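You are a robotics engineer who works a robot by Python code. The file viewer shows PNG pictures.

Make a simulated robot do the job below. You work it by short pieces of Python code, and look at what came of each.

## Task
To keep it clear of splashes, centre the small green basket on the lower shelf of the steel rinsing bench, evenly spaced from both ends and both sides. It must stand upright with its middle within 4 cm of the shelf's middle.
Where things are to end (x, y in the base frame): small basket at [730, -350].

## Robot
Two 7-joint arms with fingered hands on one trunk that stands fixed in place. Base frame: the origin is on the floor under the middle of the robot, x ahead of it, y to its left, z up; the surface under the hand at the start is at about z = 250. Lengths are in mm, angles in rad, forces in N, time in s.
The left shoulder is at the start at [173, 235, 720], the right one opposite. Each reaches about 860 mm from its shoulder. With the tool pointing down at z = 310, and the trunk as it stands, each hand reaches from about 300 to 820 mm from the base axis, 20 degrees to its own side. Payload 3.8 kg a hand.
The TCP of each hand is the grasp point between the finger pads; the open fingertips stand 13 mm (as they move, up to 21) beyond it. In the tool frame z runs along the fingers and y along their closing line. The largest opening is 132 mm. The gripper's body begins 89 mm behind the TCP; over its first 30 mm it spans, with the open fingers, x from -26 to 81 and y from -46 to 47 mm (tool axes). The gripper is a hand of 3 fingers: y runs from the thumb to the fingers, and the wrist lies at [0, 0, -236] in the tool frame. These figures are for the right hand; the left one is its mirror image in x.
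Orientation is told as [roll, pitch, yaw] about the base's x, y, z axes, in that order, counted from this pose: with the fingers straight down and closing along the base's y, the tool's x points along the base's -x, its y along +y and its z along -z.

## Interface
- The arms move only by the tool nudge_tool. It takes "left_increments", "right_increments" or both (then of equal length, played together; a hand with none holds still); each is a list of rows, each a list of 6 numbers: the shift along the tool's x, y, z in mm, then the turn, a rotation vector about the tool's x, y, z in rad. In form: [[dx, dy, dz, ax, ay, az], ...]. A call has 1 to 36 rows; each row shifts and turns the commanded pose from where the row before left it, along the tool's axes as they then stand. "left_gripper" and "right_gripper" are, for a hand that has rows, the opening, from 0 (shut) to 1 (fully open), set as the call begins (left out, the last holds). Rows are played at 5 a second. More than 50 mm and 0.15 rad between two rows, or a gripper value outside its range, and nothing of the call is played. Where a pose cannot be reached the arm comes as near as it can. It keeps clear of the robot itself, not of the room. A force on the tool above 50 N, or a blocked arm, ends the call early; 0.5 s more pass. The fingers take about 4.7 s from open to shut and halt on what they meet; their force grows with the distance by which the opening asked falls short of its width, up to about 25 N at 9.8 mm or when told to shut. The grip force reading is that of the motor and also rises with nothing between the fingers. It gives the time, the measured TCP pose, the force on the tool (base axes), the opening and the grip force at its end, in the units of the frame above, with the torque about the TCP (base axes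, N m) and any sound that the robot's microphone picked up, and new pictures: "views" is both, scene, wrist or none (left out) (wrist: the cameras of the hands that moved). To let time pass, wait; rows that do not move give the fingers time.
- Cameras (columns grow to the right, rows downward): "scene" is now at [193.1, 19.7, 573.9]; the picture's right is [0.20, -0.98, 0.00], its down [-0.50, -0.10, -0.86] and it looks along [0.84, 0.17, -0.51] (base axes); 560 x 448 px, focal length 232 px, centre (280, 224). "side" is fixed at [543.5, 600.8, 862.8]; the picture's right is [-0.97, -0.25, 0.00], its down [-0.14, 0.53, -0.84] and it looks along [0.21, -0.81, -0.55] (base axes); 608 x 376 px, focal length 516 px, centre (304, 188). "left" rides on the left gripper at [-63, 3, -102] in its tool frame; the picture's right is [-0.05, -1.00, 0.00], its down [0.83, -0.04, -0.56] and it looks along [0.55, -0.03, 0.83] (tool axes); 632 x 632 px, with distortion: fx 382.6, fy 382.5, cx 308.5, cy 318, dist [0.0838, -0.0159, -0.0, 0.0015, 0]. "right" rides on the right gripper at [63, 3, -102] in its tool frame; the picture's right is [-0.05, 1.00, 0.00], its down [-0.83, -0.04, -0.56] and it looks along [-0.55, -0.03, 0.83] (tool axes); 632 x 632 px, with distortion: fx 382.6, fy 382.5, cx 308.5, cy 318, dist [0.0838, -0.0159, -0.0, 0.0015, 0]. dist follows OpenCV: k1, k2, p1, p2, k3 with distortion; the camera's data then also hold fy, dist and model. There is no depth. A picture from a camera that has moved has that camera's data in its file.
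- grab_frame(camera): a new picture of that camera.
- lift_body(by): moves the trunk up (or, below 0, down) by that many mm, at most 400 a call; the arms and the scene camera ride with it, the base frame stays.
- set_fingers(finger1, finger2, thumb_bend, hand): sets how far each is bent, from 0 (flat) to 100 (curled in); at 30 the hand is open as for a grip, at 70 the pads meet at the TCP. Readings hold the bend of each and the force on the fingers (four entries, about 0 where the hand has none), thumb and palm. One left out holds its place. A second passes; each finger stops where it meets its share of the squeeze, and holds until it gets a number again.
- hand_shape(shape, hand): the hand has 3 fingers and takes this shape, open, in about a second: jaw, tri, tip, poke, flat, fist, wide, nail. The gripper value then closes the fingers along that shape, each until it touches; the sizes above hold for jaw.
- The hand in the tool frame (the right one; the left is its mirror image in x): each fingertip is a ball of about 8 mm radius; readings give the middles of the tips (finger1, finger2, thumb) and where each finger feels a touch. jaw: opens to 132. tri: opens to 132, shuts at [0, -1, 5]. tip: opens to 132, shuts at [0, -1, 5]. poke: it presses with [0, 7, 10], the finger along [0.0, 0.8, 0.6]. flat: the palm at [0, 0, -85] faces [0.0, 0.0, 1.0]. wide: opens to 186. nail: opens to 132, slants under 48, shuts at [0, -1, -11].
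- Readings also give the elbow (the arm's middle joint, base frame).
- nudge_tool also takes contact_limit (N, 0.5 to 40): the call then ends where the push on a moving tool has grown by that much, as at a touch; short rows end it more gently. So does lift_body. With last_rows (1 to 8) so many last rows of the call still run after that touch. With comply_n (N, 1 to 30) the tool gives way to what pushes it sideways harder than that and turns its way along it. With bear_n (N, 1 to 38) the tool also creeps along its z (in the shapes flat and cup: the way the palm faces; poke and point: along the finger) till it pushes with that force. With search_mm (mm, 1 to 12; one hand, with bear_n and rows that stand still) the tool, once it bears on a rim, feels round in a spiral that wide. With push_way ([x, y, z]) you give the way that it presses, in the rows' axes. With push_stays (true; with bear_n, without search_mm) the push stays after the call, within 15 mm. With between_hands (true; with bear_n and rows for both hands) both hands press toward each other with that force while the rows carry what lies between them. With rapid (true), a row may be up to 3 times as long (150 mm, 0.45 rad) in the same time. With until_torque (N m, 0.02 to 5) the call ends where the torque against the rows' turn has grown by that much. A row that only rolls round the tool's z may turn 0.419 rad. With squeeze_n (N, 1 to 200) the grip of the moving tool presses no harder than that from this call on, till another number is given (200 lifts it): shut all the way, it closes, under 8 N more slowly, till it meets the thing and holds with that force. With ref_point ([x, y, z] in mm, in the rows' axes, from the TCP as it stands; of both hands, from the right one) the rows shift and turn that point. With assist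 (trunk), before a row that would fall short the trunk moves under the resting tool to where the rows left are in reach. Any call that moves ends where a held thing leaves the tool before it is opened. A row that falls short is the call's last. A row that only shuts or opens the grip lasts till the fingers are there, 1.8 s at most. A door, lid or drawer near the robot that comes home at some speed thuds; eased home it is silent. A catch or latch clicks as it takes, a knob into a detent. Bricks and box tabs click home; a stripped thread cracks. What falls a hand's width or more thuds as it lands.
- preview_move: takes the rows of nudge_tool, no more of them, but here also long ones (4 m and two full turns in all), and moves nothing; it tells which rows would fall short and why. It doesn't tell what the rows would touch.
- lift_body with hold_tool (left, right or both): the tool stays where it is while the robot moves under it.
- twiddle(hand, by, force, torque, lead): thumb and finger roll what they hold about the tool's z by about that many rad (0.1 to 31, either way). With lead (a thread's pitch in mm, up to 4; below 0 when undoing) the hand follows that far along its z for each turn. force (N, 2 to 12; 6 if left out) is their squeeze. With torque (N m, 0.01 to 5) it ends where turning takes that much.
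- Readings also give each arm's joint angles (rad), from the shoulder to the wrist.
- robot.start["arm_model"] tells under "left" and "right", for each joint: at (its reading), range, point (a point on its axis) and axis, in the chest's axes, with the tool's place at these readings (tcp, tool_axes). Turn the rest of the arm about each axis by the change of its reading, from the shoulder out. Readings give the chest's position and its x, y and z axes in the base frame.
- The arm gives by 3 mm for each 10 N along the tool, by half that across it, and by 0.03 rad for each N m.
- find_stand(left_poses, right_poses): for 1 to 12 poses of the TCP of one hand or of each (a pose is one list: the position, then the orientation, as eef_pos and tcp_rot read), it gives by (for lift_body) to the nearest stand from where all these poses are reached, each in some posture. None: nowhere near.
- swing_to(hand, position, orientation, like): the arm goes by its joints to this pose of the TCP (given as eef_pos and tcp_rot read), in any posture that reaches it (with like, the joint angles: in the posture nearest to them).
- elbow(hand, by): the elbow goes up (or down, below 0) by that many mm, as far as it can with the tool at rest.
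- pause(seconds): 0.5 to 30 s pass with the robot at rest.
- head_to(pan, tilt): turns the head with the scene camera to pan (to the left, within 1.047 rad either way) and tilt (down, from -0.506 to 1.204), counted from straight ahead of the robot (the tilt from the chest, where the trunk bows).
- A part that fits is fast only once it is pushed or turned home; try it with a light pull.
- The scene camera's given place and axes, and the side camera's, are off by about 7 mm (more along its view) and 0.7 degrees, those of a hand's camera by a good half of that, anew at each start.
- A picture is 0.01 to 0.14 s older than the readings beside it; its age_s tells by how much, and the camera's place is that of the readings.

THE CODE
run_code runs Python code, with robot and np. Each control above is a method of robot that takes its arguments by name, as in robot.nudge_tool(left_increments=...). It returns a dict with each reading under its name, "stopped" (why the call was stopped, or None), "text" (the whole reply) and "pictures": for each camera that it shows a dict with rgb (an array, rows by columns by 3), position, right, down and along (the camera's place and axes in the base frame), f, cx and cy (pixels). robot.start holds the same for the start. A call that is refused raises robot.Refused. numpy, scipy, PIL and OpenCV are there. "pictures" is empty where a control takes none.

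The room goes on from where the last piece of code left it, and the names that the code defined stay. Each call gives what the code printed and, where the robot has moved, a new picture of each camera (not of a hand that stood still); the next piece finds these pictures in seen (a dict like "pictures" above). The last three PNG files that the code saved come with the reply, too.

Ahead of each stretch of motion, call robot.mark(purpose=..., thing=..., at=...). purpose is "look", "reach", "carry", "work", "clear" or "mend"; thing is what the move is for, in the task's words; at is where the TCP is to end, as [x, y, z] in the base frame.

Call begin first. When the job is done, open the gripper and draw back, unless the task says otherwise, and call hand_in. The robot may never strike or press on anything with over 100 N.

Request:
begin()

```text
The code runs in /workdir/runs/start0.
time: 0.0
left_eef_pos: [596.4, 65.6, 460.2]
left_tcp_rot: [-0.001, 0.0, 0.0]
left_force: [-0.2, -0.7, 0.1]
left_ft_torque: [0.03, -0.01, -0.02]
left_opening: 132.1
left_grasp_force: 0.1
left_shape: jaw
left_bend: [30.0, 30.0, 30.0]
left_finger forces: [0.0, 0.0, 0.0, 0.0, 0.0, 0.0]
left_fingertips: [[-12.0, 74.0, 6.1], [11.7, 74.1, 5.0], [-0.5, -75.2, 4.2]]
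left_joint angles: [1.969, 0.826, -0.958, 1.693, -1.827, 1.792, -0.34]
left_elbow: [473.3, 331.9, 639.7]
right_eef_pos: [497.8, -378.0, 448.7]
right_tcp_rot: [-0.001, 0.0, -0.001]
right_force: [-0.3, 0.4, 0.9]
right_ft_torque: [-0.03, 0.01, 0.03]
right_opening: 131.9
right_grasp_force: 0.1
right_shape: jaw
right_bend: [30.0, 30.0, 30.0]
right_finger forces: [0.0, 0.1, 0.1, 0.0, 0.0, 0.1]
right_fingertips: [[11.5, 73.3, 4.8], [-12.8, 74.6, 4.8], [-0.1, -75.2, 4.5]]
right_joint angles: [0.981, 1.831, -0.316, 2.07, -1.517, 1.33, 2.278]
right_elbow: [260.0, -544.3, 754.3]
trunk travel left (down, up): [-31.0, 451.0]
chest position: [126.3, 0.6, 730.1]
chest axes: [[0.6754, 0.0, -0.7375], [0.0, 1.0, 0.0], [0.7375, 0.0, 0.6754]]
head pan, tilt: [0.204, 0.536]
at 0 s; pictures: scene, right, left, side
```

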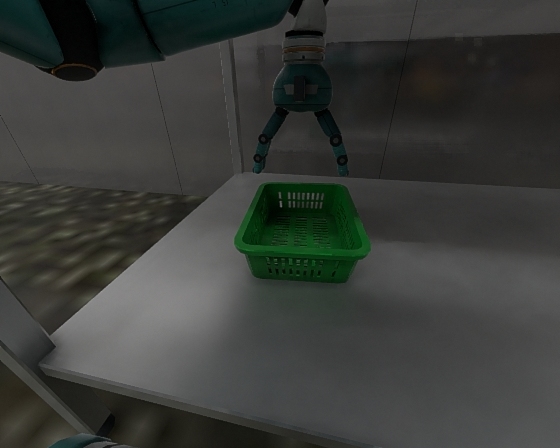

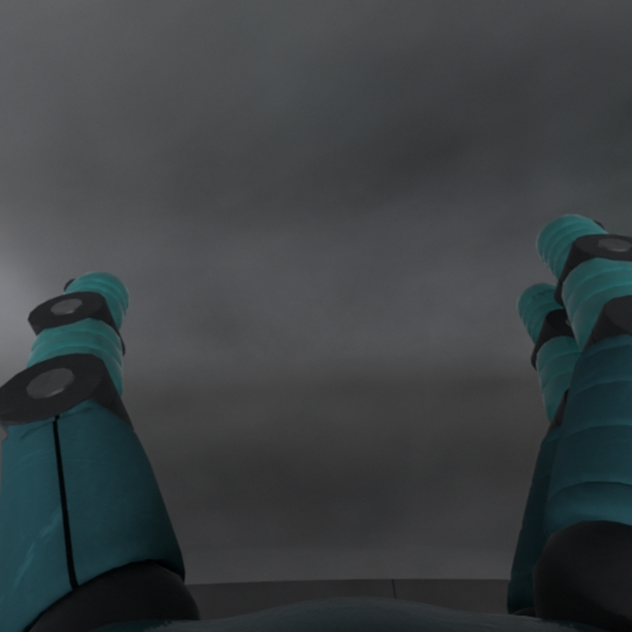

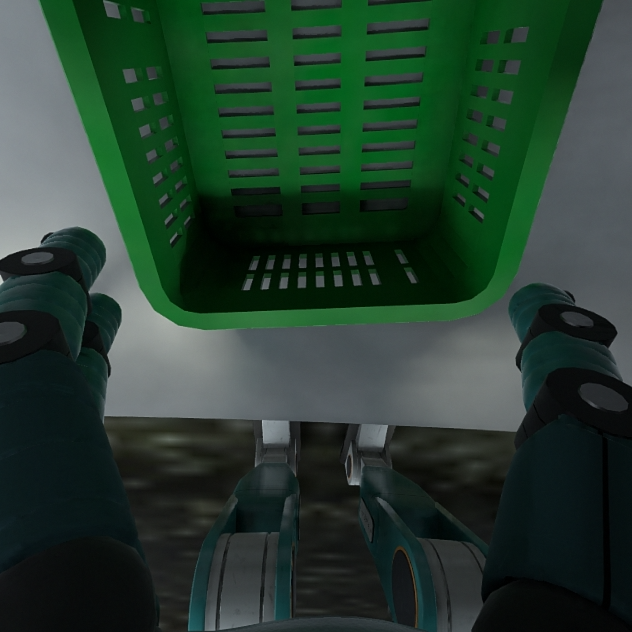

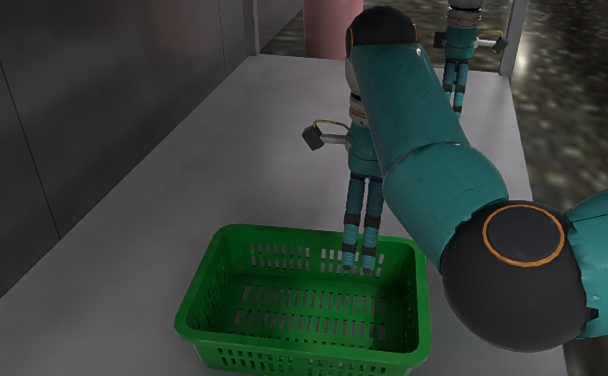

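```python
from PIL import Image
import cv2
S=robot.start
print(S.keys())
for k,p in S['pictures'].items():
    print(k,{a:b for a,b in p.items() if a!='rgb'})
def save(p,name,sc=2,g=0.7,box=None):
    im=p['rgb']
    if box: im=im[box[1]:box[3],box[0]:box[2]]
    im=(255*(im/255.)**g).astype(np.uint8)
    Image.fromarray(cv2.resize(im,None,fx=sc,fy=sc,interpolation=cv2.INTER_CUBIC)).save(name)
save(S['pictures']['scene'],'scene.png',2)
save(S['pictures']['side'],'side.png',2)
save(S['pictures']['left'],'left.png',2)
print(S['arm_model'])
```

```text
dict_keys(['stopped', 'text', 'time', 'left_eef_pos', 'left_tcp_rot', 'left_force', 'left_ft_torque', 'left_opening', 'left_grasp_force', 'left_shape', 'left_bend', 'left_finger forces', 'left_fingertips', 'left_joint angles', 'left_elbow', 'right_eef_pos', 'right_tcp_rot', 'right_force', 'right_ft_torque', 'right_opening', 'right_grasp_force', 'right_shape', 'right_bend', 'right_finger forces', 'right_fingertips', 'right_joint angles', 'right_elbow', 'trunk travel left (down, up)', 'chest position', 'chest axes', 'head pan, tilt', 'pictures', 'arm_model'])
scene {'position': array([193.1,  19.7, 573.9]), 'right': array([ 0.2032, -0.9791,  0.    ]), 'down': array([-0.5003, -0.1038, -0.8596]), 'along': array([ 0.8416,  0.1747, -0.511 ]), 'f': 231.9, 'cx': 280.0, 'cy': 224.0, 'age_s': 0.019}
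right {'position': array([ 436. , -376.4,  549.3]), 'right': array([ 5.310e-02,  9.986e-01, -2.000e-04]), 'down': array([ 0.8294, -0.044 ,  0.5569]), 'along': array([ 0.5561, -0.0297, -0.8306]), 'f': 382.6, 'cx': 308.5, 'cy': 318.0, 'fy': 382.5, 'dist': array([ 0.0838, -0.0159, -0.    ,  0.0015,  0.    ]), 'model': 'radial', 'age_s': 0.054}
left {'position': array([659.8,  67.6, 560.7]), 'right': array([ 5.360e-02, -9.985e-01, -4.000e-04]), 'down': array([-0.8302, -0.0448,  0.5556]), 'along': array([-0.5549, -0.0295, -0.8314]), 'f': 382.6, 'cx': 308.5, 'cy': 318.0, 'fy': 382.5, 'dist': array([ 0.0838, -0.0159, -0.    ,  0.0015,  0.    ]), 'model': 'radial', 'age_s': 0.023}
side {'position': array([543.5, 600.8, 862.8]), 'right': array([-0.9692, -0.2463,  0.    ]), 'down': array([-0.1355,  0.5332, -0.8351]), 'along': array([ 0.2057, -0.8093, -0.5502]), 'f': 516.5, 'cx': 304.0, 'cy': 188.0, 'age_s': 0.052}
{'left': {'at': [1.96838, 0.82554, -0.95853, 1.69297, -1.82684, 1.79245, -0.33999], 'range': [[-1.15192, 2.96706], [-0.40143, 2.56563], [-2.56563, 2.56563], [0.03491, 2.51327], [-2.86234, 2.86234], [-2.00713, 2.00713], [-3.00197, 3.00197]], 'point': [[20.0, 173.9, 0.0], [38.8, 234.5, 27.0], [116.0, 271.3, 72.3], [300.6, 331.1, 191.2], [330.0, 251.5, 243.6], [341.7, 65.4, 322.2], [382.3, 65.4, 285.1]], 'axis': [[0.0, -0.9553, -0.2955], [-0.3871, -0.2725, 0.8809], [-0.7976, -0.3803, -0.4682], [0.5826, -0.285, -0.7611], [-0.0577, 0.9196, -0.3885], [0.6367, 0.3336, 0.6952], [-0.7375, 0.0001, 0.6753]], 'slides': [False, False, False, False, False, False, False], 'tcp': [516.0, 65.4, 162.6], 'tool_axes': [[-0.6753, -0.0001, -0.7375], [0.0, 1.0, -0.0001], [0.7375, -0.0001, -0.6753]]}, 'right': {'at': [0.98088, 1.8305, -0.31521, 2.06996, -1.51634, 1.33064, 2.27853], 'range': [[-1.15192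, 2.96706], [-0.40143, 2.56563], [-2.56563, 2.56563], [0.03491, 2.51327], [-2.86234, 2.86234], [-2.00713, 2.00713], [-3.00197, 3.00197]], 'point': [[20.0, -173.9, 0.0], [36.9, -240.2, 8.6], [40.2, -333.2, 35.1], [71.0, -544.4, 114.3], [147.2, -506.5, 166.3], [283.7, -378.8, 243.9], [324.2, -378.8, 206.8]], 'axis': [[0.0, -0.9553, 0.2955], [-0.5563, -0.2456, -0.7939], [0.0335, -0.9612, 0.2739], [-0.6169, 0.1957, 0.7623], [0.6744, 0.6309, 0.3838], [-0.4388, 0.7604, -0.4789], [0.7373, -0.0001, -0.6756]], 'slides': [False, False, False, False, False, False, False], 'tcp': [457.9, -378.9, 84.2], 'tool_axes': [[-0.6756, 0.0007, -0.7373], [0.0006, 1.0, 0.0005], [0.7373, -0.0001, -0.6756]]}}
at 0 s; pictures: scene.png, side.png, left.png
```

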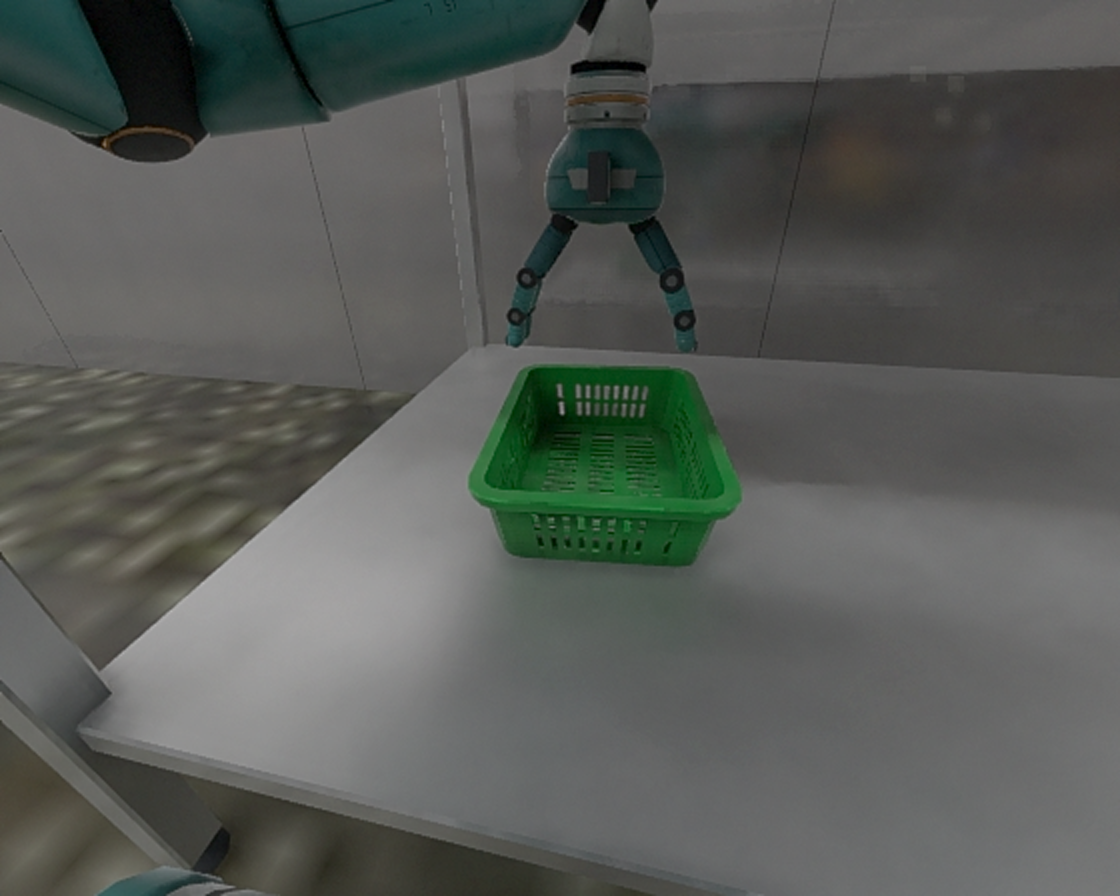

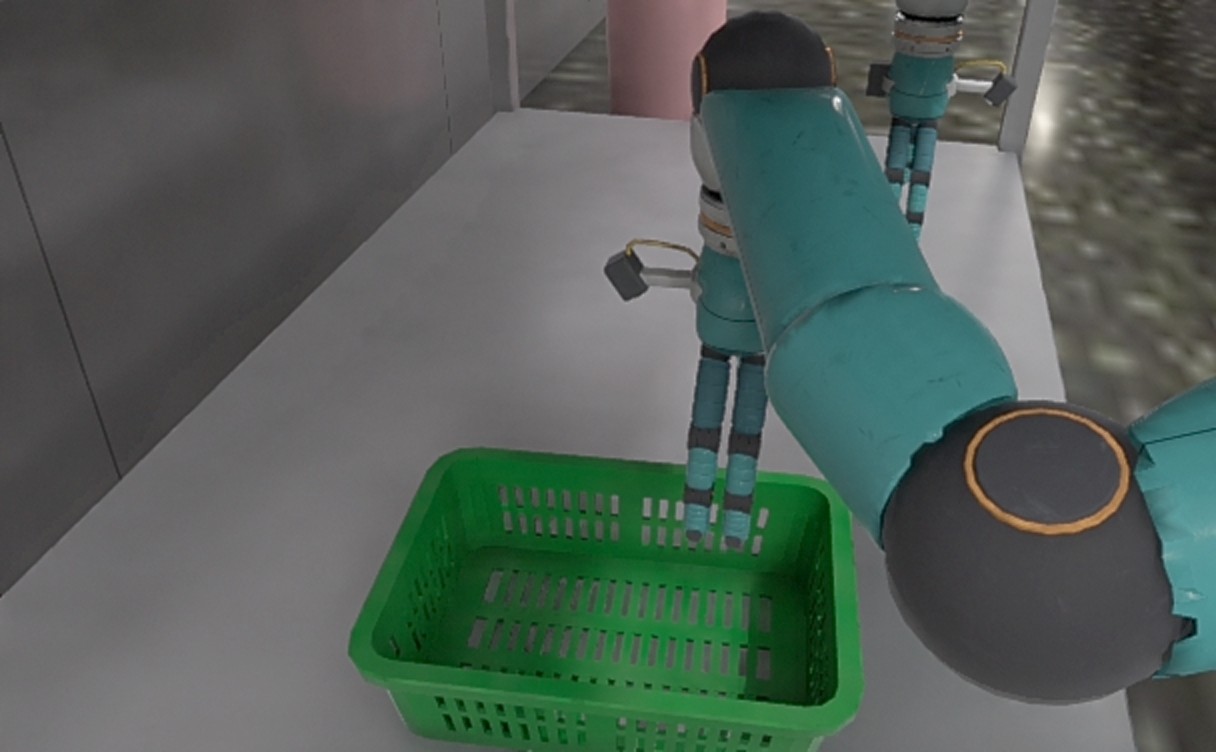

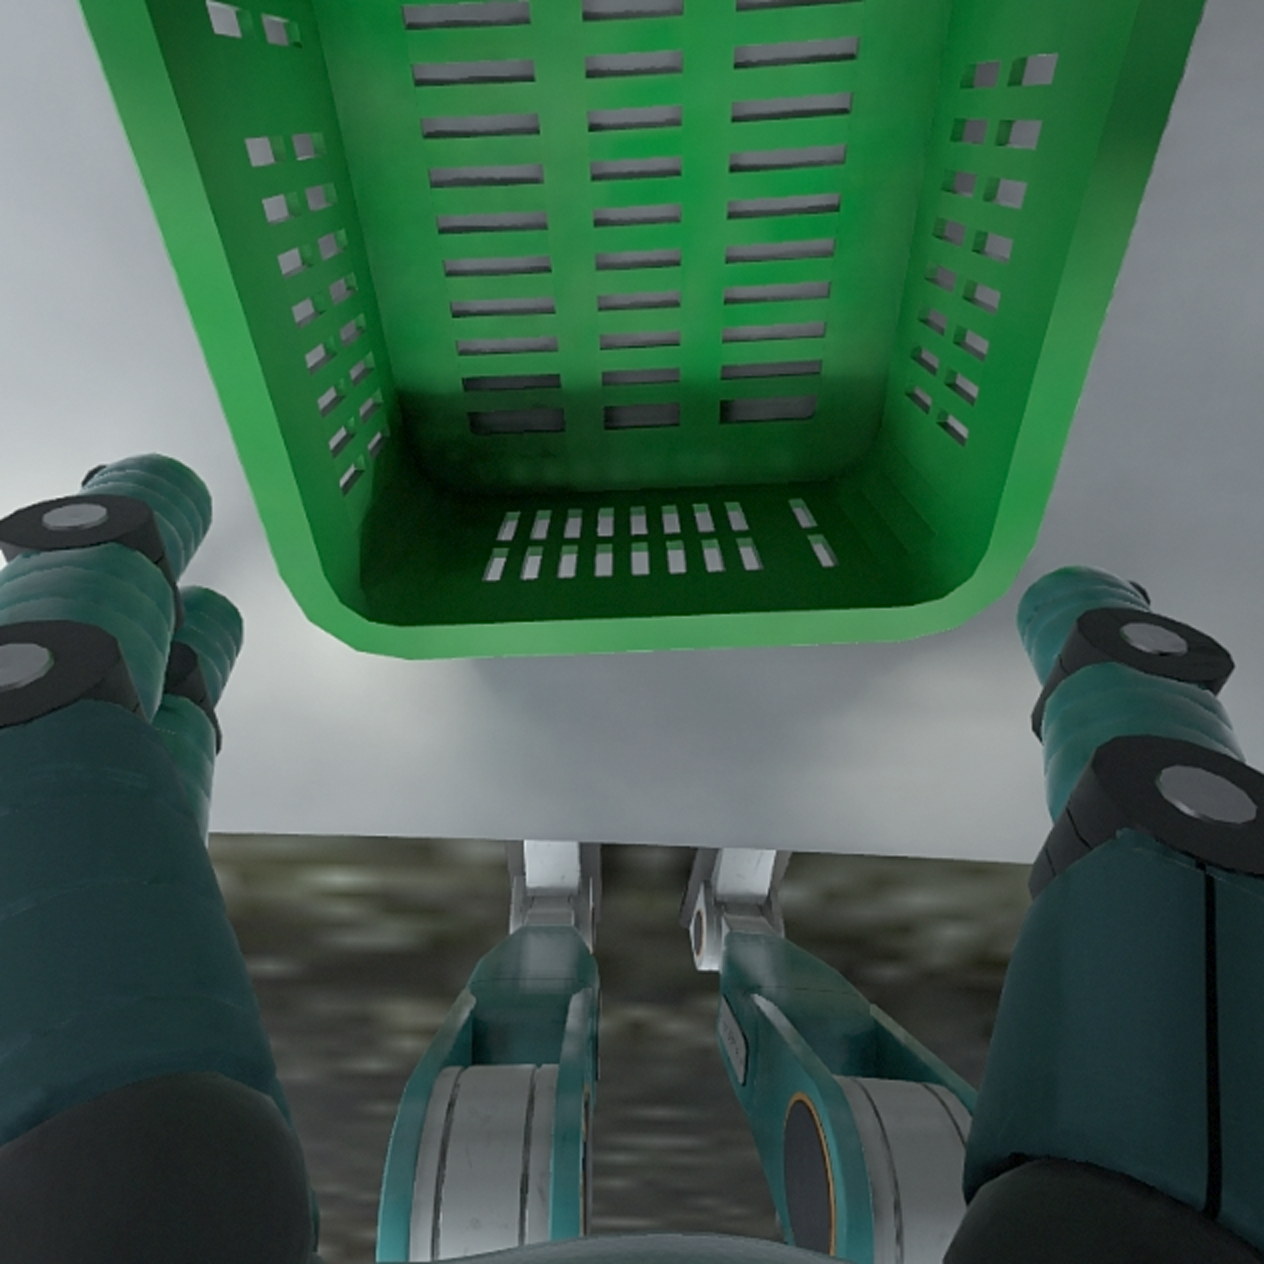

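```python
P=S['pictures']
def ray(p,u,v):
    if 'dist' in p:
        K=np.array([[p['f'],0,p['cx']],[0,p['fy'],p['cy']],[0,0,1.]])
        x,y=cv2.undistortPoints(np.array([[[u,v]]],float),K,np.array(p['dist'],float))[0,0]
    else:
        x,y=(u-p['cx'])/p['f'],(v-p['cy'])/p['f']
    d=p['along']+x*p['right']+y*p['down']
    return np.array(p['position'],float),d/np.linalg.norm(d)
def onz(p,u,v,z):
    o,d=ray(p,u,v); return o+d*(z-o[2])/d[2]
def proj(p,X):
    X=np.atleast_2d(np.array(X,float))-p['position']
    c=np.stack([X@p['right'],X@p['down'],X@p['along']],1)
    if 'dist' in p:
        K=np.array([[p['f'],0,p['cx']],[0,p['fy'],p['cy']],[0,0,1.]])
        return cv2.projectPoints(c,np.zeros(3),np.zeros(3),K,np.array(p['dist'],float))[0][:,0]
    return c[:,:2]/c[:,2:]*p['f']+[p['cx'],p['cy']]
def tri(*obs):
    A=np.zeros((3,3));b=np.zeros(3)
    for p,u,v in obs:
        o,d=ray(p,u,v);M=np.eye(3)-np.outer(d,d);A+=M;b+=M@o
    X=np.linalg.solve(A,b)
    return X,[np.linalg.norm(np.cross(X-ray(*o)[0],ray(*o)[1])) for o in obs]
np.set_printoptions(precision=1,suppress=True)
print('shelf scene')
for uv in [(78,731),(470,347),(1118,378),(760,893),(100,668)]:
    print(uv,onz(P['scene'],uv[0]/2,uv[1]/2,250))
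print('shelf side')
for uv in [(497,112),(1018,153),(0,598),(1134,750),(1064,400)]:
    print(uv,onz(P['side'],uv[0]/2,uv[1]/2,250))
print('shelf left')
for uv in [(210,832),(1030,863)]:
    print(uv,onz(P['left'],uv[0]/2,uv[1]/2,250))
print('basket bottom scene')
for uv in [(508,556),(692,566)]:
    print(uv,onz(P['scene'],uv[0]/2,uv[1]/2,250))
for z in [320,330,340,350,360]:
    print(z)
    print(' scene',[onz(P['scene'],u/2,v/2,z)[:2] for u,v in [(470,480),(600,502),(740,487),(695,376),(605,366),(518,374)]])
    print(' side',[onz(P['side'],u/2,v/2,z)[:2] for u,v in [(600,690),(855,600),(640,460),(390,555)]])
    print(' left',[onz(P['left'],u/2,v/2,z)[:2] for u,v in [(80,0),(275,560),(420,659),(880,642),(1035,550),(1205,0)]])
```

```text
shelf scene
(78, 731) [294.8 372.8 250. ]
(470, 347) [1104.5  407.1  250. ]
(1118, 378) [1179.9 -819.3  250. ]
(760, 893) [302.  -64.5 250. ]
(100, 668) [335.1 406.3 250. ]
shelf side
(497, 112) [ 1170.3 -1071.6   250. ]
(1018, 153) [  295.5 -1092.5   250. ]
(0, 598) [1170.9  139.1  250. ]
(1134, 750) [301.4  67.7 250. ]
(1064, 400) [ 301.1 -373.5  250. ]
shelf left
(210, 832) [305.1 282.2 250. ]
(1030, 863) [ 305.3 -194.   250. ]
basket bottom scene
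(508, 556) [513.  138.3 250. ]
(692, 566) [535.8 -38.2 250. ]
320
 scene [array([534.9, 178.9]), array([525.9,  52.2]), array([575.5, -73.5]), array([851.1, -43.6]), array([864.8,  89. ]), array([806.4, 209.8])]
 side [array([659.6, 165.2]), array([502.4,  42.2]), array([688.1, -78.5]), array([845.6,  81.4])]
 left [array([670.5, 193.9]), array([524.6, 180.3]), array([484.5, 134.1]), array([501.8, -39.9]), array([542.4, -82.4]), array([683.7, -67.3])]
330
 scene [array([521.4, 172.6]), array([512.8,  50.9]), array([560.4, -69.8]), array([825.2, -41.1]), array([838.3,  86.3]), array([782.2, 202.3])]
 side [array([657.5, 173.2]), array([503.1,  52.5]), array([685.4, -66. ]), array([840.,  91.])]
 left [array([670. , 188.6]), array([530.3, 175.7]), array([491.7, 131.3]), array([508.3, -35.4]), array([547.3, -76.2]), array([682.7, -61.7])]
340
 scene [array([507.9, 166.3]), array([499.6,  49.6]), array([545.3, -66.1]), array([799.2, -38.6]), array([811.9,  83.6]), array([758.1, 194.8])]
 side [array([655.3, 181.2]), array([503.9,  62.8]), array([682.8, -53.5]), array([834.5, 100.6])]
 left [array([669.6, 183.4]), array([535.9, 171. ]), array([499. , 128.6]), array([514.9, -30.9]), array([552.2, -70. ]), array([681.7, -56.1])]
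350
 scene [array([494.5, 160.1]), array([486.5,  48.3]), array([530.3, -62.5]), array([773.3, -36.1]), array([785.4,  80.9]), array([733.9, 187.3])]
 side [array([653.2, 189.2]), array([504.6,  73.1]), array([680.1, -41. ]), array([828.9, 110.1])]
 left [array([669.2, 178.1]), array([541.5, 166.3]), array([506.3, 125.8]), array([521.5, -26.5]), array([557. , -63.7]), array([680.7, -50.5])]
360
 scene [array([481. , 153.8]), array([473.4,  47.1]), array([515.2, -58.8]), array([747.4, -33.7]), array([759. ,  78.1]), array([709.8, 179.9])]
 side [array([651.1, 197.3]), array([505.4,  83.4]), array([677.4, -28.5]), array([823.3, 119.7])]
 left [array([668.7, 172.9]), array([547.1, 161.6]), array([513.6, 123.1]), array([528., -22.]), array([561.9, -57.5]), array([679.7, -44.9])]
at 0 s; pictures: none, as the robot has not moved
```

```python
robot.mark(purpose="look",thing="middle of the lower shelf and the headroom over it",at=[498,-378,449])
r=robot.head_to(pan=-0.33,tilt=0.25)
print(r['text'])
H1=r['pictures']['scene']
save(H1,'scene.png',2,0.6)
```

```text
time: 1.4
left_eef_pos: [596.4, 65.6, 460.1]
left_tcp_rot: [-0.001, 0.0, 0.0]
left_force: [0.5, 0.1, 0.1]
left_ft_torque: [0.02, -0.01, 0.01]
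left_opening: 132.1
left_grasp_force: 0.0
left_shape: jaw
left_bend: [30.0, 30.0, 30.0]
left_finger forces: [0.0, 0.0, 0.1, 0.1, 0.0, 0.0]
left_fingertips: [[-12.0, 74.0, 6.1], [11.7, 74.1, 5.0], [-0.5, -75.2, 4.2]]
left_joint angles: [1.969, 0.826, -0.958, 1.693, -1.827, 1.792, -0.34]
left_elbow: [473.3, 331.9, 639.7]
right_eef_pos: [497.8, -378.0, 448.7]
right_tcp_rot: [-0.001, 0.0, -0.001]
right_force: [0.5, -0.3, 0.8]
right_ft_torque: [0.03, -0.01, 0.01]
right_opening: 131.9
right_grasp_force: 0.0
right_shape: jaw
right_bend: [30.0, 30.0, 30.0]
right_finger forces: [0.0, 0.0, 0.1, 0.0, 0.1, 0.0]
right_fingertips: [[11.5, 73.3, 4.8], [-12.8, 74.6, 4.8], [-0.1, -75.2, 4.5]]
right_joint angles: [0.981, 1.831, -0.316, 2.07, -1.517, 1.33, 2.278]
right_elbow: [260.0, -544.3, 754.3]
trunk travel left (down, up): [-31.0, 451.0]
chest position: [126.3, 0.6, 730.1]
chest axes: [[0.6754, 0.0, -0.7375], [0.0, 1.0, 0.0], [0.7375, 0.0, 0.6754]]
head pan, tilt: [-0.332, 0.401]
cut short: leg 1
at 1 s; pictures: scene, side, scene.png
```

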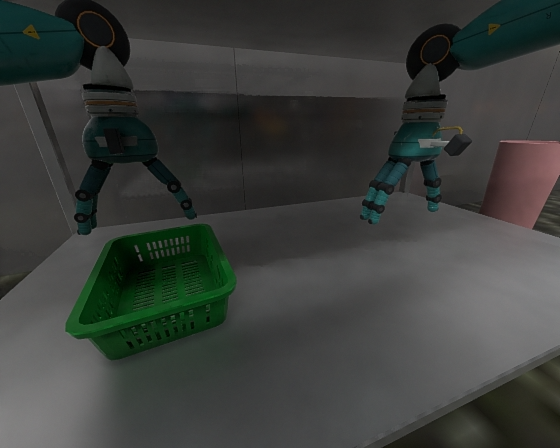

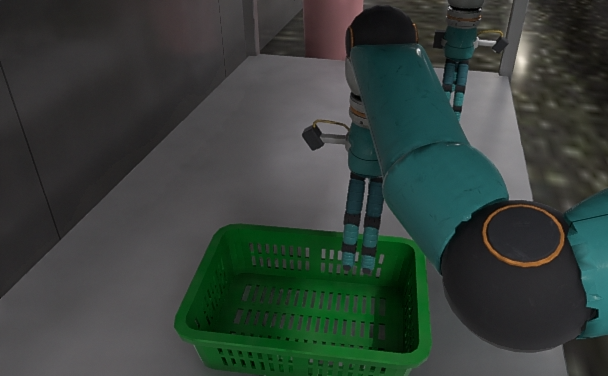

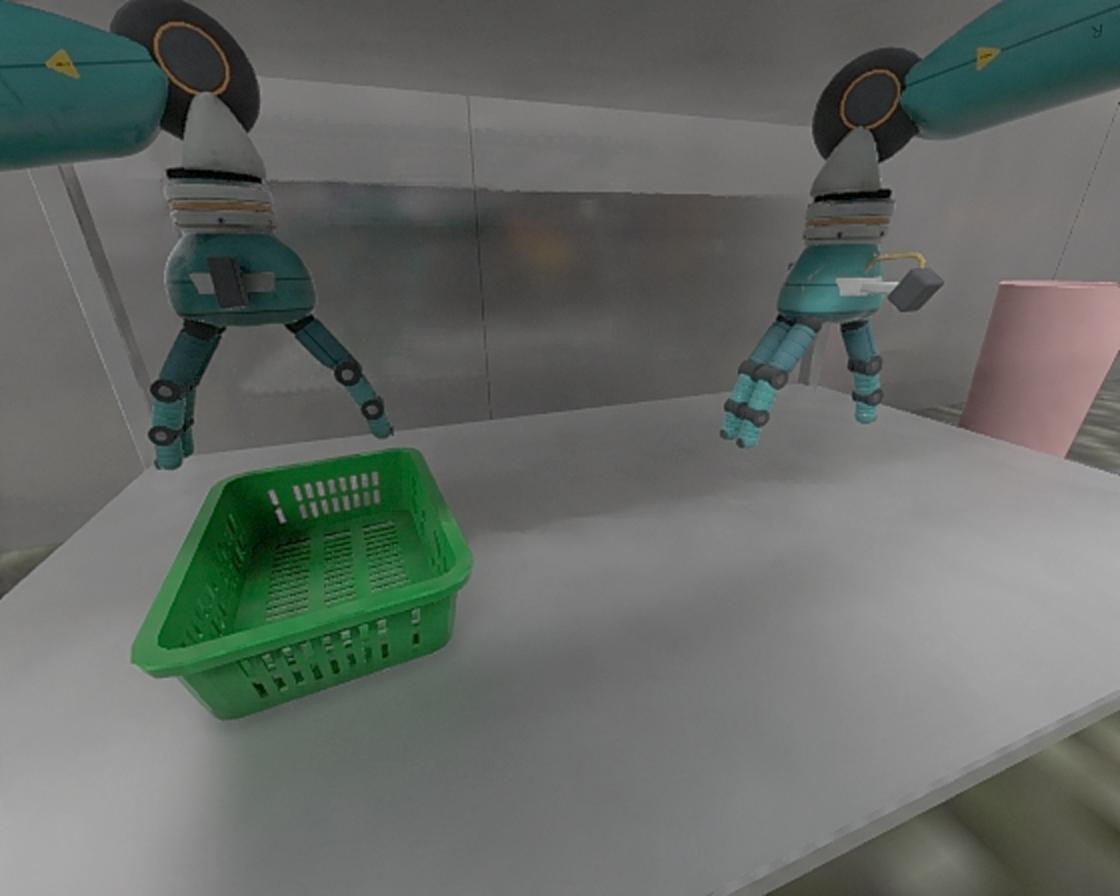

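```python
print({a:b for a,b in H1.items() if a!='rgb'})
for u,v in [(260,78),(470,97),(810,127)]:
    o,d=ray(H1,u/2,v/2); print(o+d*(1171-o[0])/d[0])
for uv in [(712,893),(1118,697),(480,421),(1100,469),(800,386),(5,594)]:
    print(uv,onz(H1,uv[0]/2,uv[1]/2,250))
from scipy.optimize import least_squares
def sd(q,cx,cy,a,L,W,R):
    c,s=np.cos(a),np.sin(a);d=q[:2]-[cx,cy];l=np.abs([c*d[0]+s*d[1],-s*d[0]+c*d[1]])-[L/2-R,W/2-R]
    return np.linalg.norm(np.maximum(l,0))+min(max(l),0)-R
obs=[(P['left'],[(80,0),(180,285),(275,560),(310,620),(420,659),(650,652),(880,642),(990,608),(1035,550),(1120,275),(1205,0)]),
(P['side'],[(600,691),(420,680),(780,718),(857,600),(640,460),(500,449),(800,474),(390,555),(420,485)]),
(P['scene'],[(600,502),(605,366),(494,425),(720,430)]),
(H1,[(320,460),(175,565),(450,510),(310,620)])]
def res(x): return [sd(onz(p,u/2,v/2,x[6]),*x[:6]) for p,l in obs for u,v in l]
f=least_squares(res,[665,65,0.1,320,238,40,340],loss='soft_l1',f_scale=2)
print(np.round(f.x,3).tolist(),np.array(res(f.x)))
B=f.x
save(H1,'a.png',6,0.6,(55,210,250,370))
save(P['side'],'b.png',4,0.6,(165,210,445,376))
save(P['scene'],'c.png',7,0.6,(225,170,385,295))
```

```text
{'position': array([192.7, -32.6, 587.3]), 'right': array([-0.3, -0.9,  0. ]), 'down': array([-0.4,  0.1, -0.9]), 'along': array([ 0.9, -0.3, -0.4]), 'f': 231.9, 'cx': 280.0, 'cy': 224.0, 'age_s': 0.051}
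[1171.   117.7  831.7]
[1171.  -203.3  834. ]
[1171.  -955.   840.7]
(712, 893) [ 301.1 -161.6  250. ]
(1118, 697) [ 299.9 -554.3  250. ]
(480, 421) [1141.4 -176.1  250. ]
(1100, 469) [  563.6 -1120.4   250. ]
(800, 386) [ 1140.2 -1047.6   250. ]
(5, 594) [759.4 399.9 250. ]
[667.746, 63.094, 0.111, 328.161, 244.053, 33.068, 335.524] [ -0.4   0.8   2.1   0.5  -0.5   1.1   1.4  -0.4   0.    0.7   0.5  -6.2
   1.1  -1.    1.1   1.2  -0.1   0.8   7.8   9.2  -1.4  -6.7   1.6  -1.1
 -12.5  -3.3  -2.6  -1.8]
at 1 s; pictures: a.png, b.png, c.png
```

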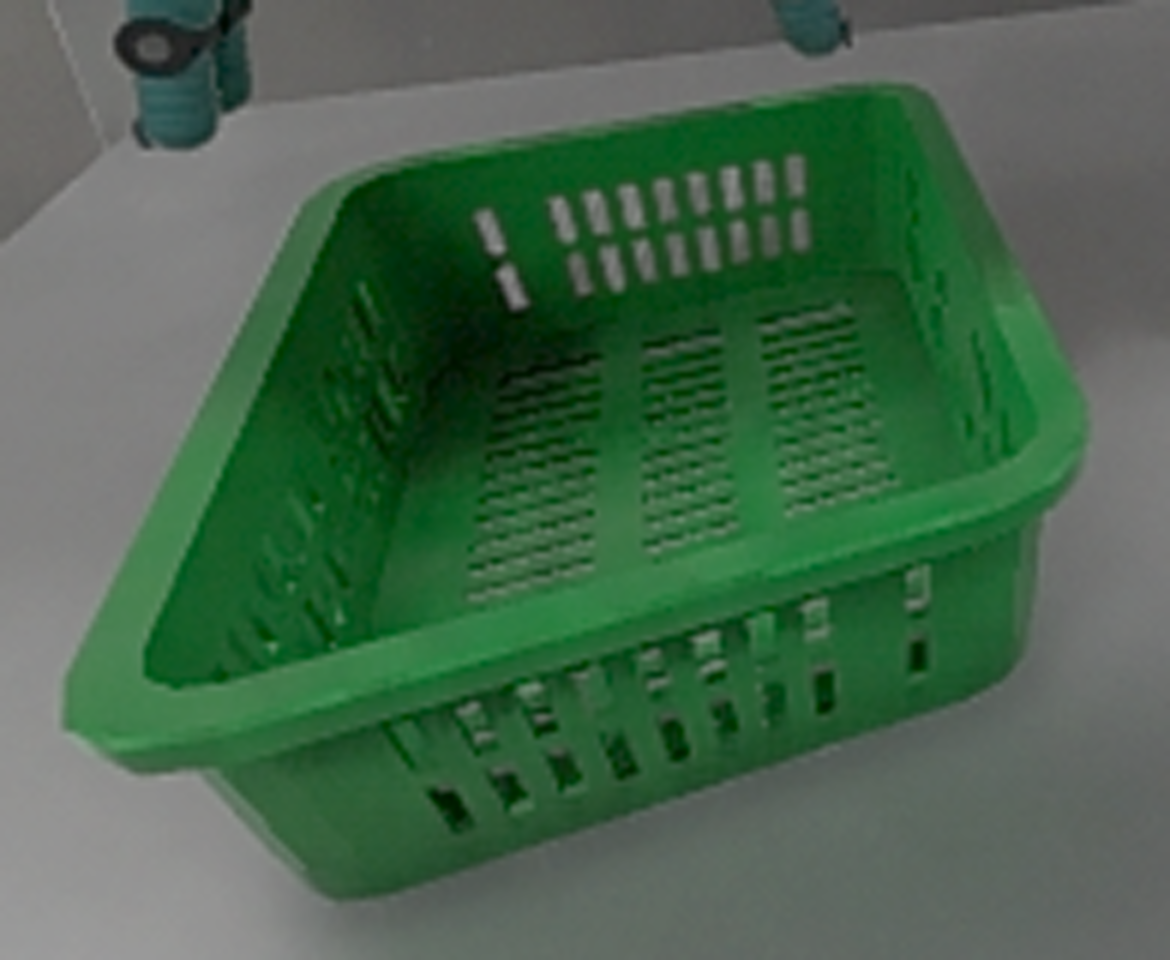

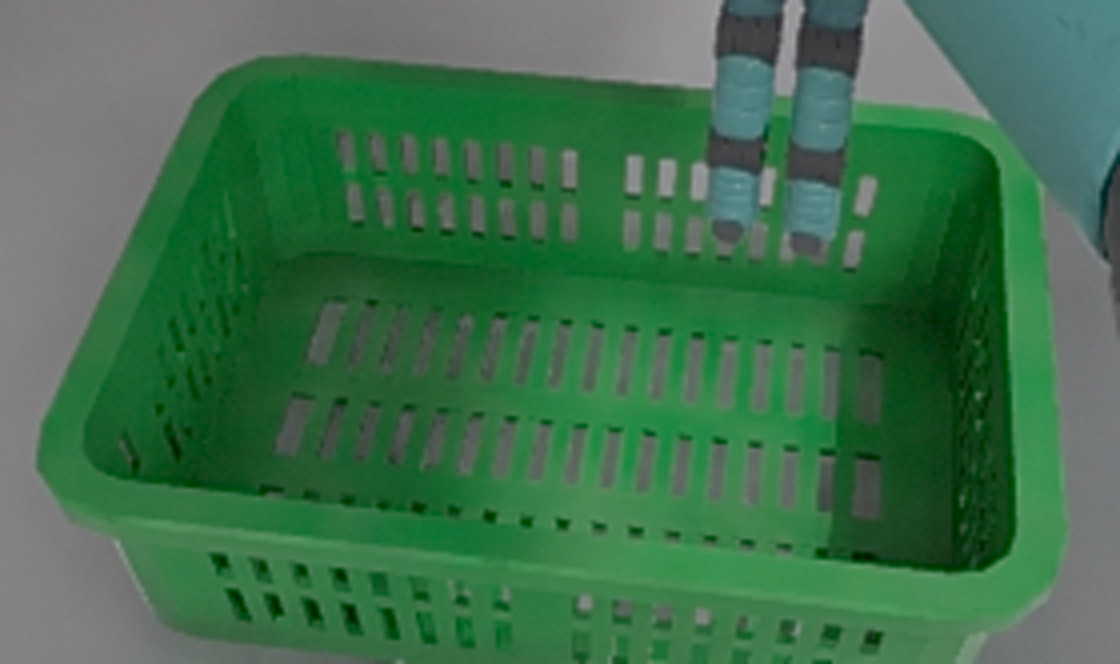

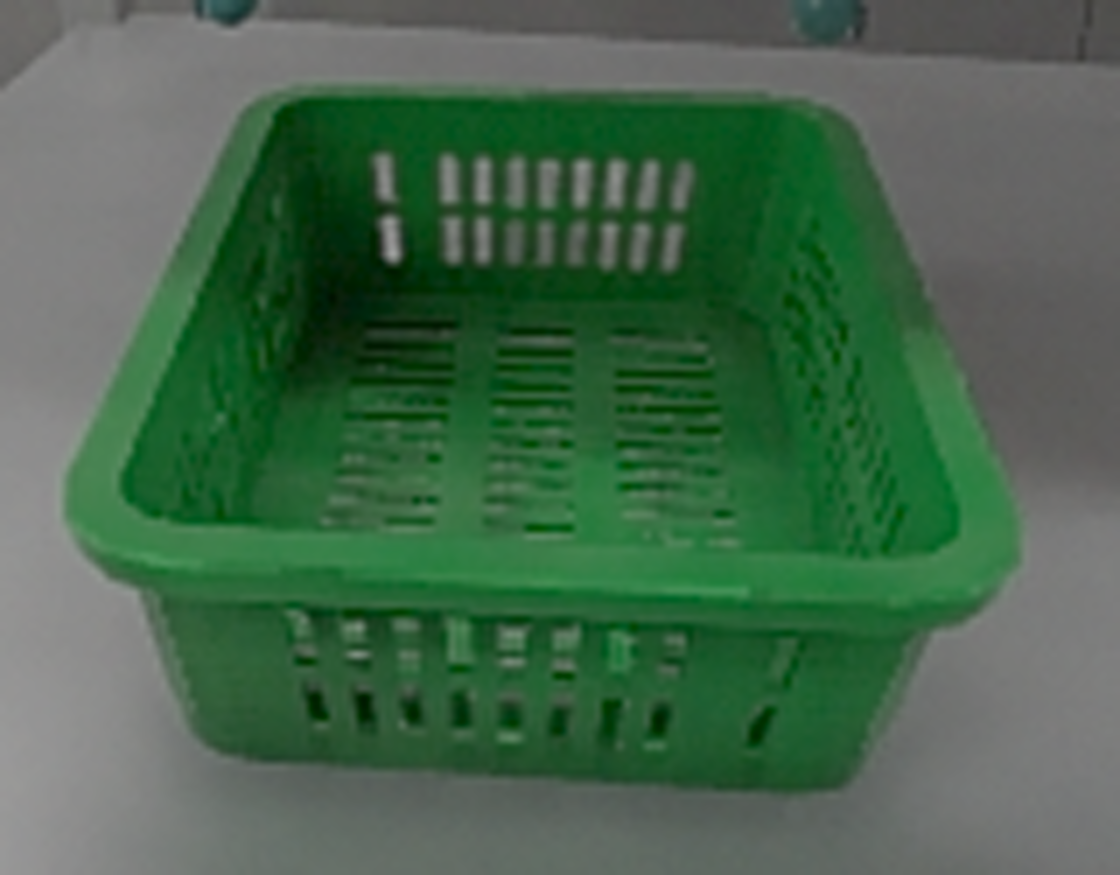

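```python
from scipy.spatial.transform import Rotation as Rot, Slerp
def loc(q):
    c,s=np.cos(B[2]),np.sin(B[2]);d=q[:2]-B[:2];return np.array([c*d[0]+s*d[1],-s*d[0]+c*d[1],q[2]])
for uv,z in [((1205,0),340),((1135,0),340),((990,550),340),((950,0),254),((880,430),254),((80,0),340),((150,0),340),((312,0),254),((395,390),254)]:
    print(uv,loc(onz(P['left'],uv[0]/2,uv[1]/2,z)))
print('slot',tri((P['left'],1040/2,68/2),(P['side'],165+634/4,210+174/4)))
R0=np.diag([-1.,1,-1])
def Rof(rpy): return Rot.from_euler('xyz',rpy).as_matrix()@R0
def rpy(R): return Rot.from_matrix(R@R0.T).as_euler('xyz')
def Rg(yaw,roll=0.2,pitch=-0.28): return Rot.from_euler('ZXY',[yaw,roll,pitch]).as_matrix()@R0
cmd=[np.array(r['right_eef_pos'],float),Rof(r['right_tcp_rot'])]
def rows_of(poses,start=None):
    p,R=start or cmd;out=[]
    for q,Q in poses:
        out.append(list(R.T@(q-p))+list(Rot.from_matrix(R.T@Q).as_rotvec()));p,R=q,Q
    return [[float(x) for x in w] for w in out]
def bez(ctrl,Q,n,start=None,ease=True):
    p,R=start or cmd
    C=[p]+[np.array(c,float) for c in ctrl];sl=Slerp([0,1],Rot.from_matrix([R,Q]));out=[]
    for i in range(1,n+1):
        t=i/n
        if ease: t=0.25*t+0.75*(3*t*t-2*t**3)
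        t=min(t,1);D=C
        while len(D)>1: D=[a*(1-t)+b*t for a,b in zip(D,D[1:])]
        out.append((D[0],sl(t).as_matrix()))
    return out
def wor(l,c=None,a=None):
    c=B[:2] if c is None else c; a=B[2] if a is None else a
    return np.array([c[0]+np.cos(a)*l[0]-np.sin(a)*l[1],c[1]+np.sin(a)*l[0]+np.cos(a)*l[1],l[2]])
G=wor([0,-104,318]);RG=Rg(B[2]);PRE=G-RG[:,2]*70
T=wor([0,-104,318],[732,-348],0);RT=Rg(0)
print(G,PRE,T)
pv=robot.preview_move(right_increments=rows_of([(PRE,RG),(G,RG),(G+[0,0,40],RG),(T+[0,0,40],RT),(T,RT),(T-RT[:,2]*90,RT)]))
print(pv['text'])
```

```text
(1205, 0) [   0.7 -120.   340. ]
(1135, 0) [   2.1 -105.6  340. ]
(990, 550) [-128.7 -105.8  340. ]
(950, 0) [ 10.6 -95.  254. ]
(880, 430) [-118.3  -94.3  254. ]
(80, 0) [ 15.1 119.4 340. ]
(150, 0) [ 14.8 104.7 340. ]
(312, 0) [ 22.   95.6 254. ]
(395, 390) [-91.2  97.6 254. ]
slot (array([672.7, -42.5, 301. ]), [np.float64(0.922198787796191), np.float64(0.9221987877964488)])
[679.2 -40.3 318. ] [661.5 -55.7 383.9] [ 732. -452.  318.]
every row is in reach
right fingertips at the last pose, as now bent (base frame): [[697.0, -396.0, 410.0], [720.0, -397.0, 417.0], [709.0, -543.0, 385.0]]
at 1 s; pictures: scene, side
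```

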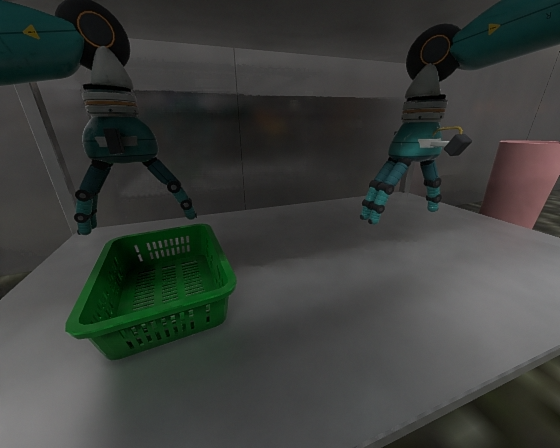

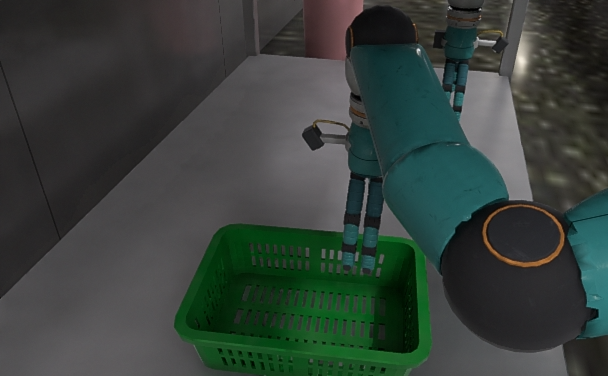

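```python
def brief(r):
    for k in ['stopped','time','right_eef_pos','right_tcp_rot','right_force','right_ft_torque','right_opening','right_grasp_force','right_bend','right_finger forces','right_fingertips','right_elbow','right_joint angles','left_eef_pos','left_elbow','left_force','chest position']:
        print(k,np.array(r[k]).tolist() if r[k] is not None else None)
    print('\n'.join(l for l in r['text'].split('\n') if l.split(':')[0] not in S))
def go(poses,**kw):
    global r
    r=robot.nudge_tool(right_increments=rows_of(poses),**kw)
    if r['stopped']: cmd[:]=[np.array(r['right_eef_pos'],float),Rof(r['right_tcp_rot'])]
    else: cmd[:]=poses[-1]
    brief(r);return r
RP=Rg(B[2],0.27);PRE=np.array([668,-62,386.])
path=bez([[640,-200,400],PRE],RP,15)
pv=robot.preview_move(right_increments=rows_of(path));print(pv['text'])
if 'every row is in reach' in pv['text']:
    robot.mark(purpose="reach",thing="small green basket",at=[float(x) for x in G.round()])
    go(path,right_gripper=0.45)
```

```text
every row is in reach
right fingertips at the last pose, as now bent (base frame): [[650.0, 9.0, 399.0], [673.0, 10.0, 405.0], [677.0, -134.0, 363.0]]
stopped None
time 4.7
right_eef_pos [667.0, -61.3, 387.3]
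right_tcp_rot [0.279, -0.265, 0.038]
right_force [0.5, -0.6, -0.1]
right_ft_torque [-0.02, 0.02, 0.02]
right_opening 58.8
right_grasp_force 0.0
right_bend [52.0, 52.0, 52.0]
right_finger forces [0.0, 0.1, 0.1, 0.1, 0.0, 0.0]
right_fingertips [[12.1, 36.3, 4.9], [-11.9, 37.1, 5.4], [0.1, -39.5, 4.2]]
right_elbow [421.7, -357.7, 552.5]
right_joint angles [1.628, 0.799, -0.7, 1.641, -2.152, 1.422, 2.459]
left_eef_pos [596.4, 65.6, 460.1]
left_elbow [473.3, 331.9, 639.7]
left_force [-0.4, -0.1, 0.0]
chest position [126.4, 0.7, 730.1]
right joints allow a turn about the tool's z of: [1.047, -5.585]
at 5 s; pictures: scene, right, side
```

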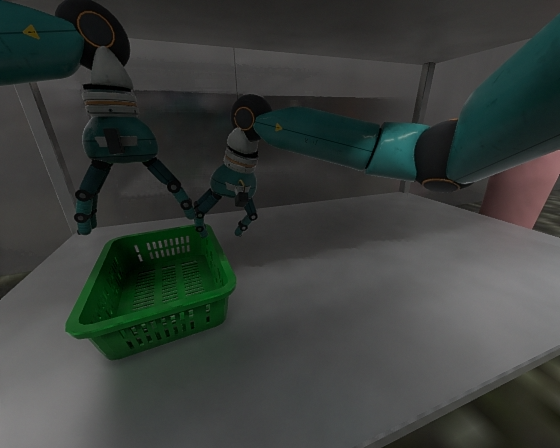

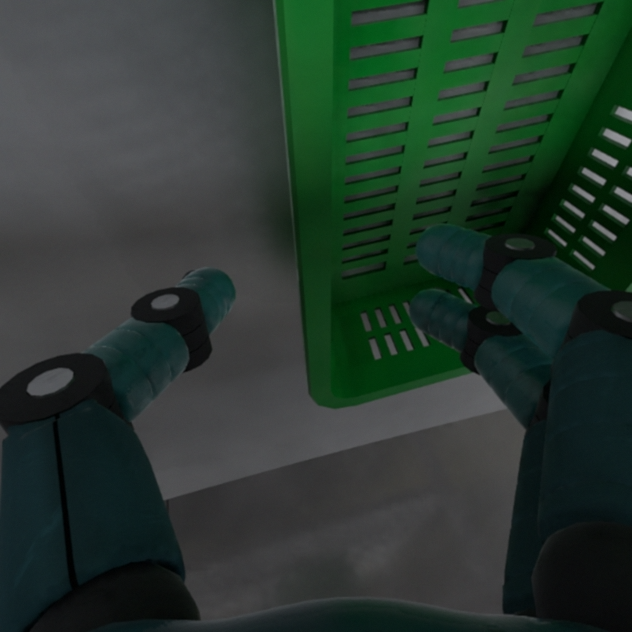

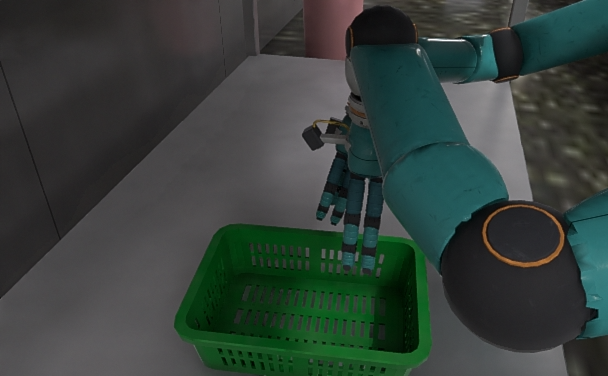

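```python
W1=seen['right']
pT=np.array(r['right_eef_pos']);RTn=Rof(r['right_tcp_rot'])
def toolpt(p,u,v,x,pT=pT,RTn=RTn):
    o,d=ray(p,u,v);o=RTn.T@(o-pT);d=RTn.T@d;return o+d*(x-o[0])/d[0]
print('thumb hubs',toolpt(W1,164,301,9),toolpt(W1,50,381,11),'open',toolpt(W1,66,306,9),'tip',toolpt(W1,210,290,0))
print('finger hubs',toolpt(W1,518,244,21),toolpt(W1,492,317,-3))
for z in (335,340,345,350):
    print(z,[loc(onz(W1,u,v,z)) for u,v in [(273,0),(284,0),(333,0),(292,200),(332,200),(309,390),(331,380),(400,394),(460,377)]])
print('slots',tri((W1,375,349),(P['side'],165+355/4,210+205/4)),tri((W1,375,349),(P['side'],165+345/4,210+150/4)))
save(W1,'a.png',2,0.55)
save(seen['scene'],'b.png',7,0.55,(150,130,290,270))
save(seen['side'],'c.png',6,0.6,(280,100,420,280))
```

```text
thumb hubs [  9.  -42.9  -9.1] [ 11.  -54.6 -42.8] open [  9.  -69.7  -9.6] tip [  0.  -36.4  12.4]
finger hubs [21.  51.5 -9.5] [-3.  51.4 -6.8]
335 [array([ -77.7, -117.7,  335. ]), array([ -77.4, -114.7,  335. ]), array([ -76., -101.,  335.]), array([ -18.8, -117.5,  335. ]), array([ -15., -101.,  335.]), array([ 128.6, -117.9,  335. ]), array([ 123.6, -102. ,  335. ]), array([173.6, -44.4, 335. ]), array([173.5,   7.8, 335. ])]
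340 [array([ -78.7, -118.8,  340. ]), array([ -78.4, -115.9,  340. ]), array([ -77. , -102.6,  340. ]), array([ -22. , -118.6,  340. ]), array([ -18.4, -102.7,  340. ]), array([ 119.7, -118.9,  340. ]), array([ 115. , -103.6,  340. ]), array([163. , -48.2, 340. ]), array([162.9,   2. , 340. ])]
345 [array([ -79.6, -119.8,  345. ]), array([ -79.4, -117. ,  345. ]), array([ -78.1, -104.3,  345. ]), array([ -25.2, -119.6,  345. ]), array([ -21.8, -104.4,  345. ]), array([ 110.9, -119.9,  345. ]), array([ 106.3, -105.2,  345. ]), array([152.5, -52. , 345. ]), array([152.4,  -3.9, 345. ])]
350 [array([ -80.6, -120.8,  350. ]), array([ -80.4, -118.2,  350. ]), array([ -79.1, -106. ,  350. ]), array([ -28.4, -120.6,  350. ]), array([ -25.1, -106. ,  350. ]), array([ 102. , -120.9,  350. ]), array([  97.6, -106.9,  350. ]), array([141.9, -55.9, 350. ]), array([141.8,  -9.7, 350. ])]
slots (array([781.3,  12.7, 319.6]), [np.float64(10.561697149872453), np.float64(10.561697149872353)]) (array([781.6,   5.7, 330.8]), [np.float64(0.21213854534544357), np.float64(0.21213854534532084)])
at 5 s; pictures: a.png, b.png, c.png
```

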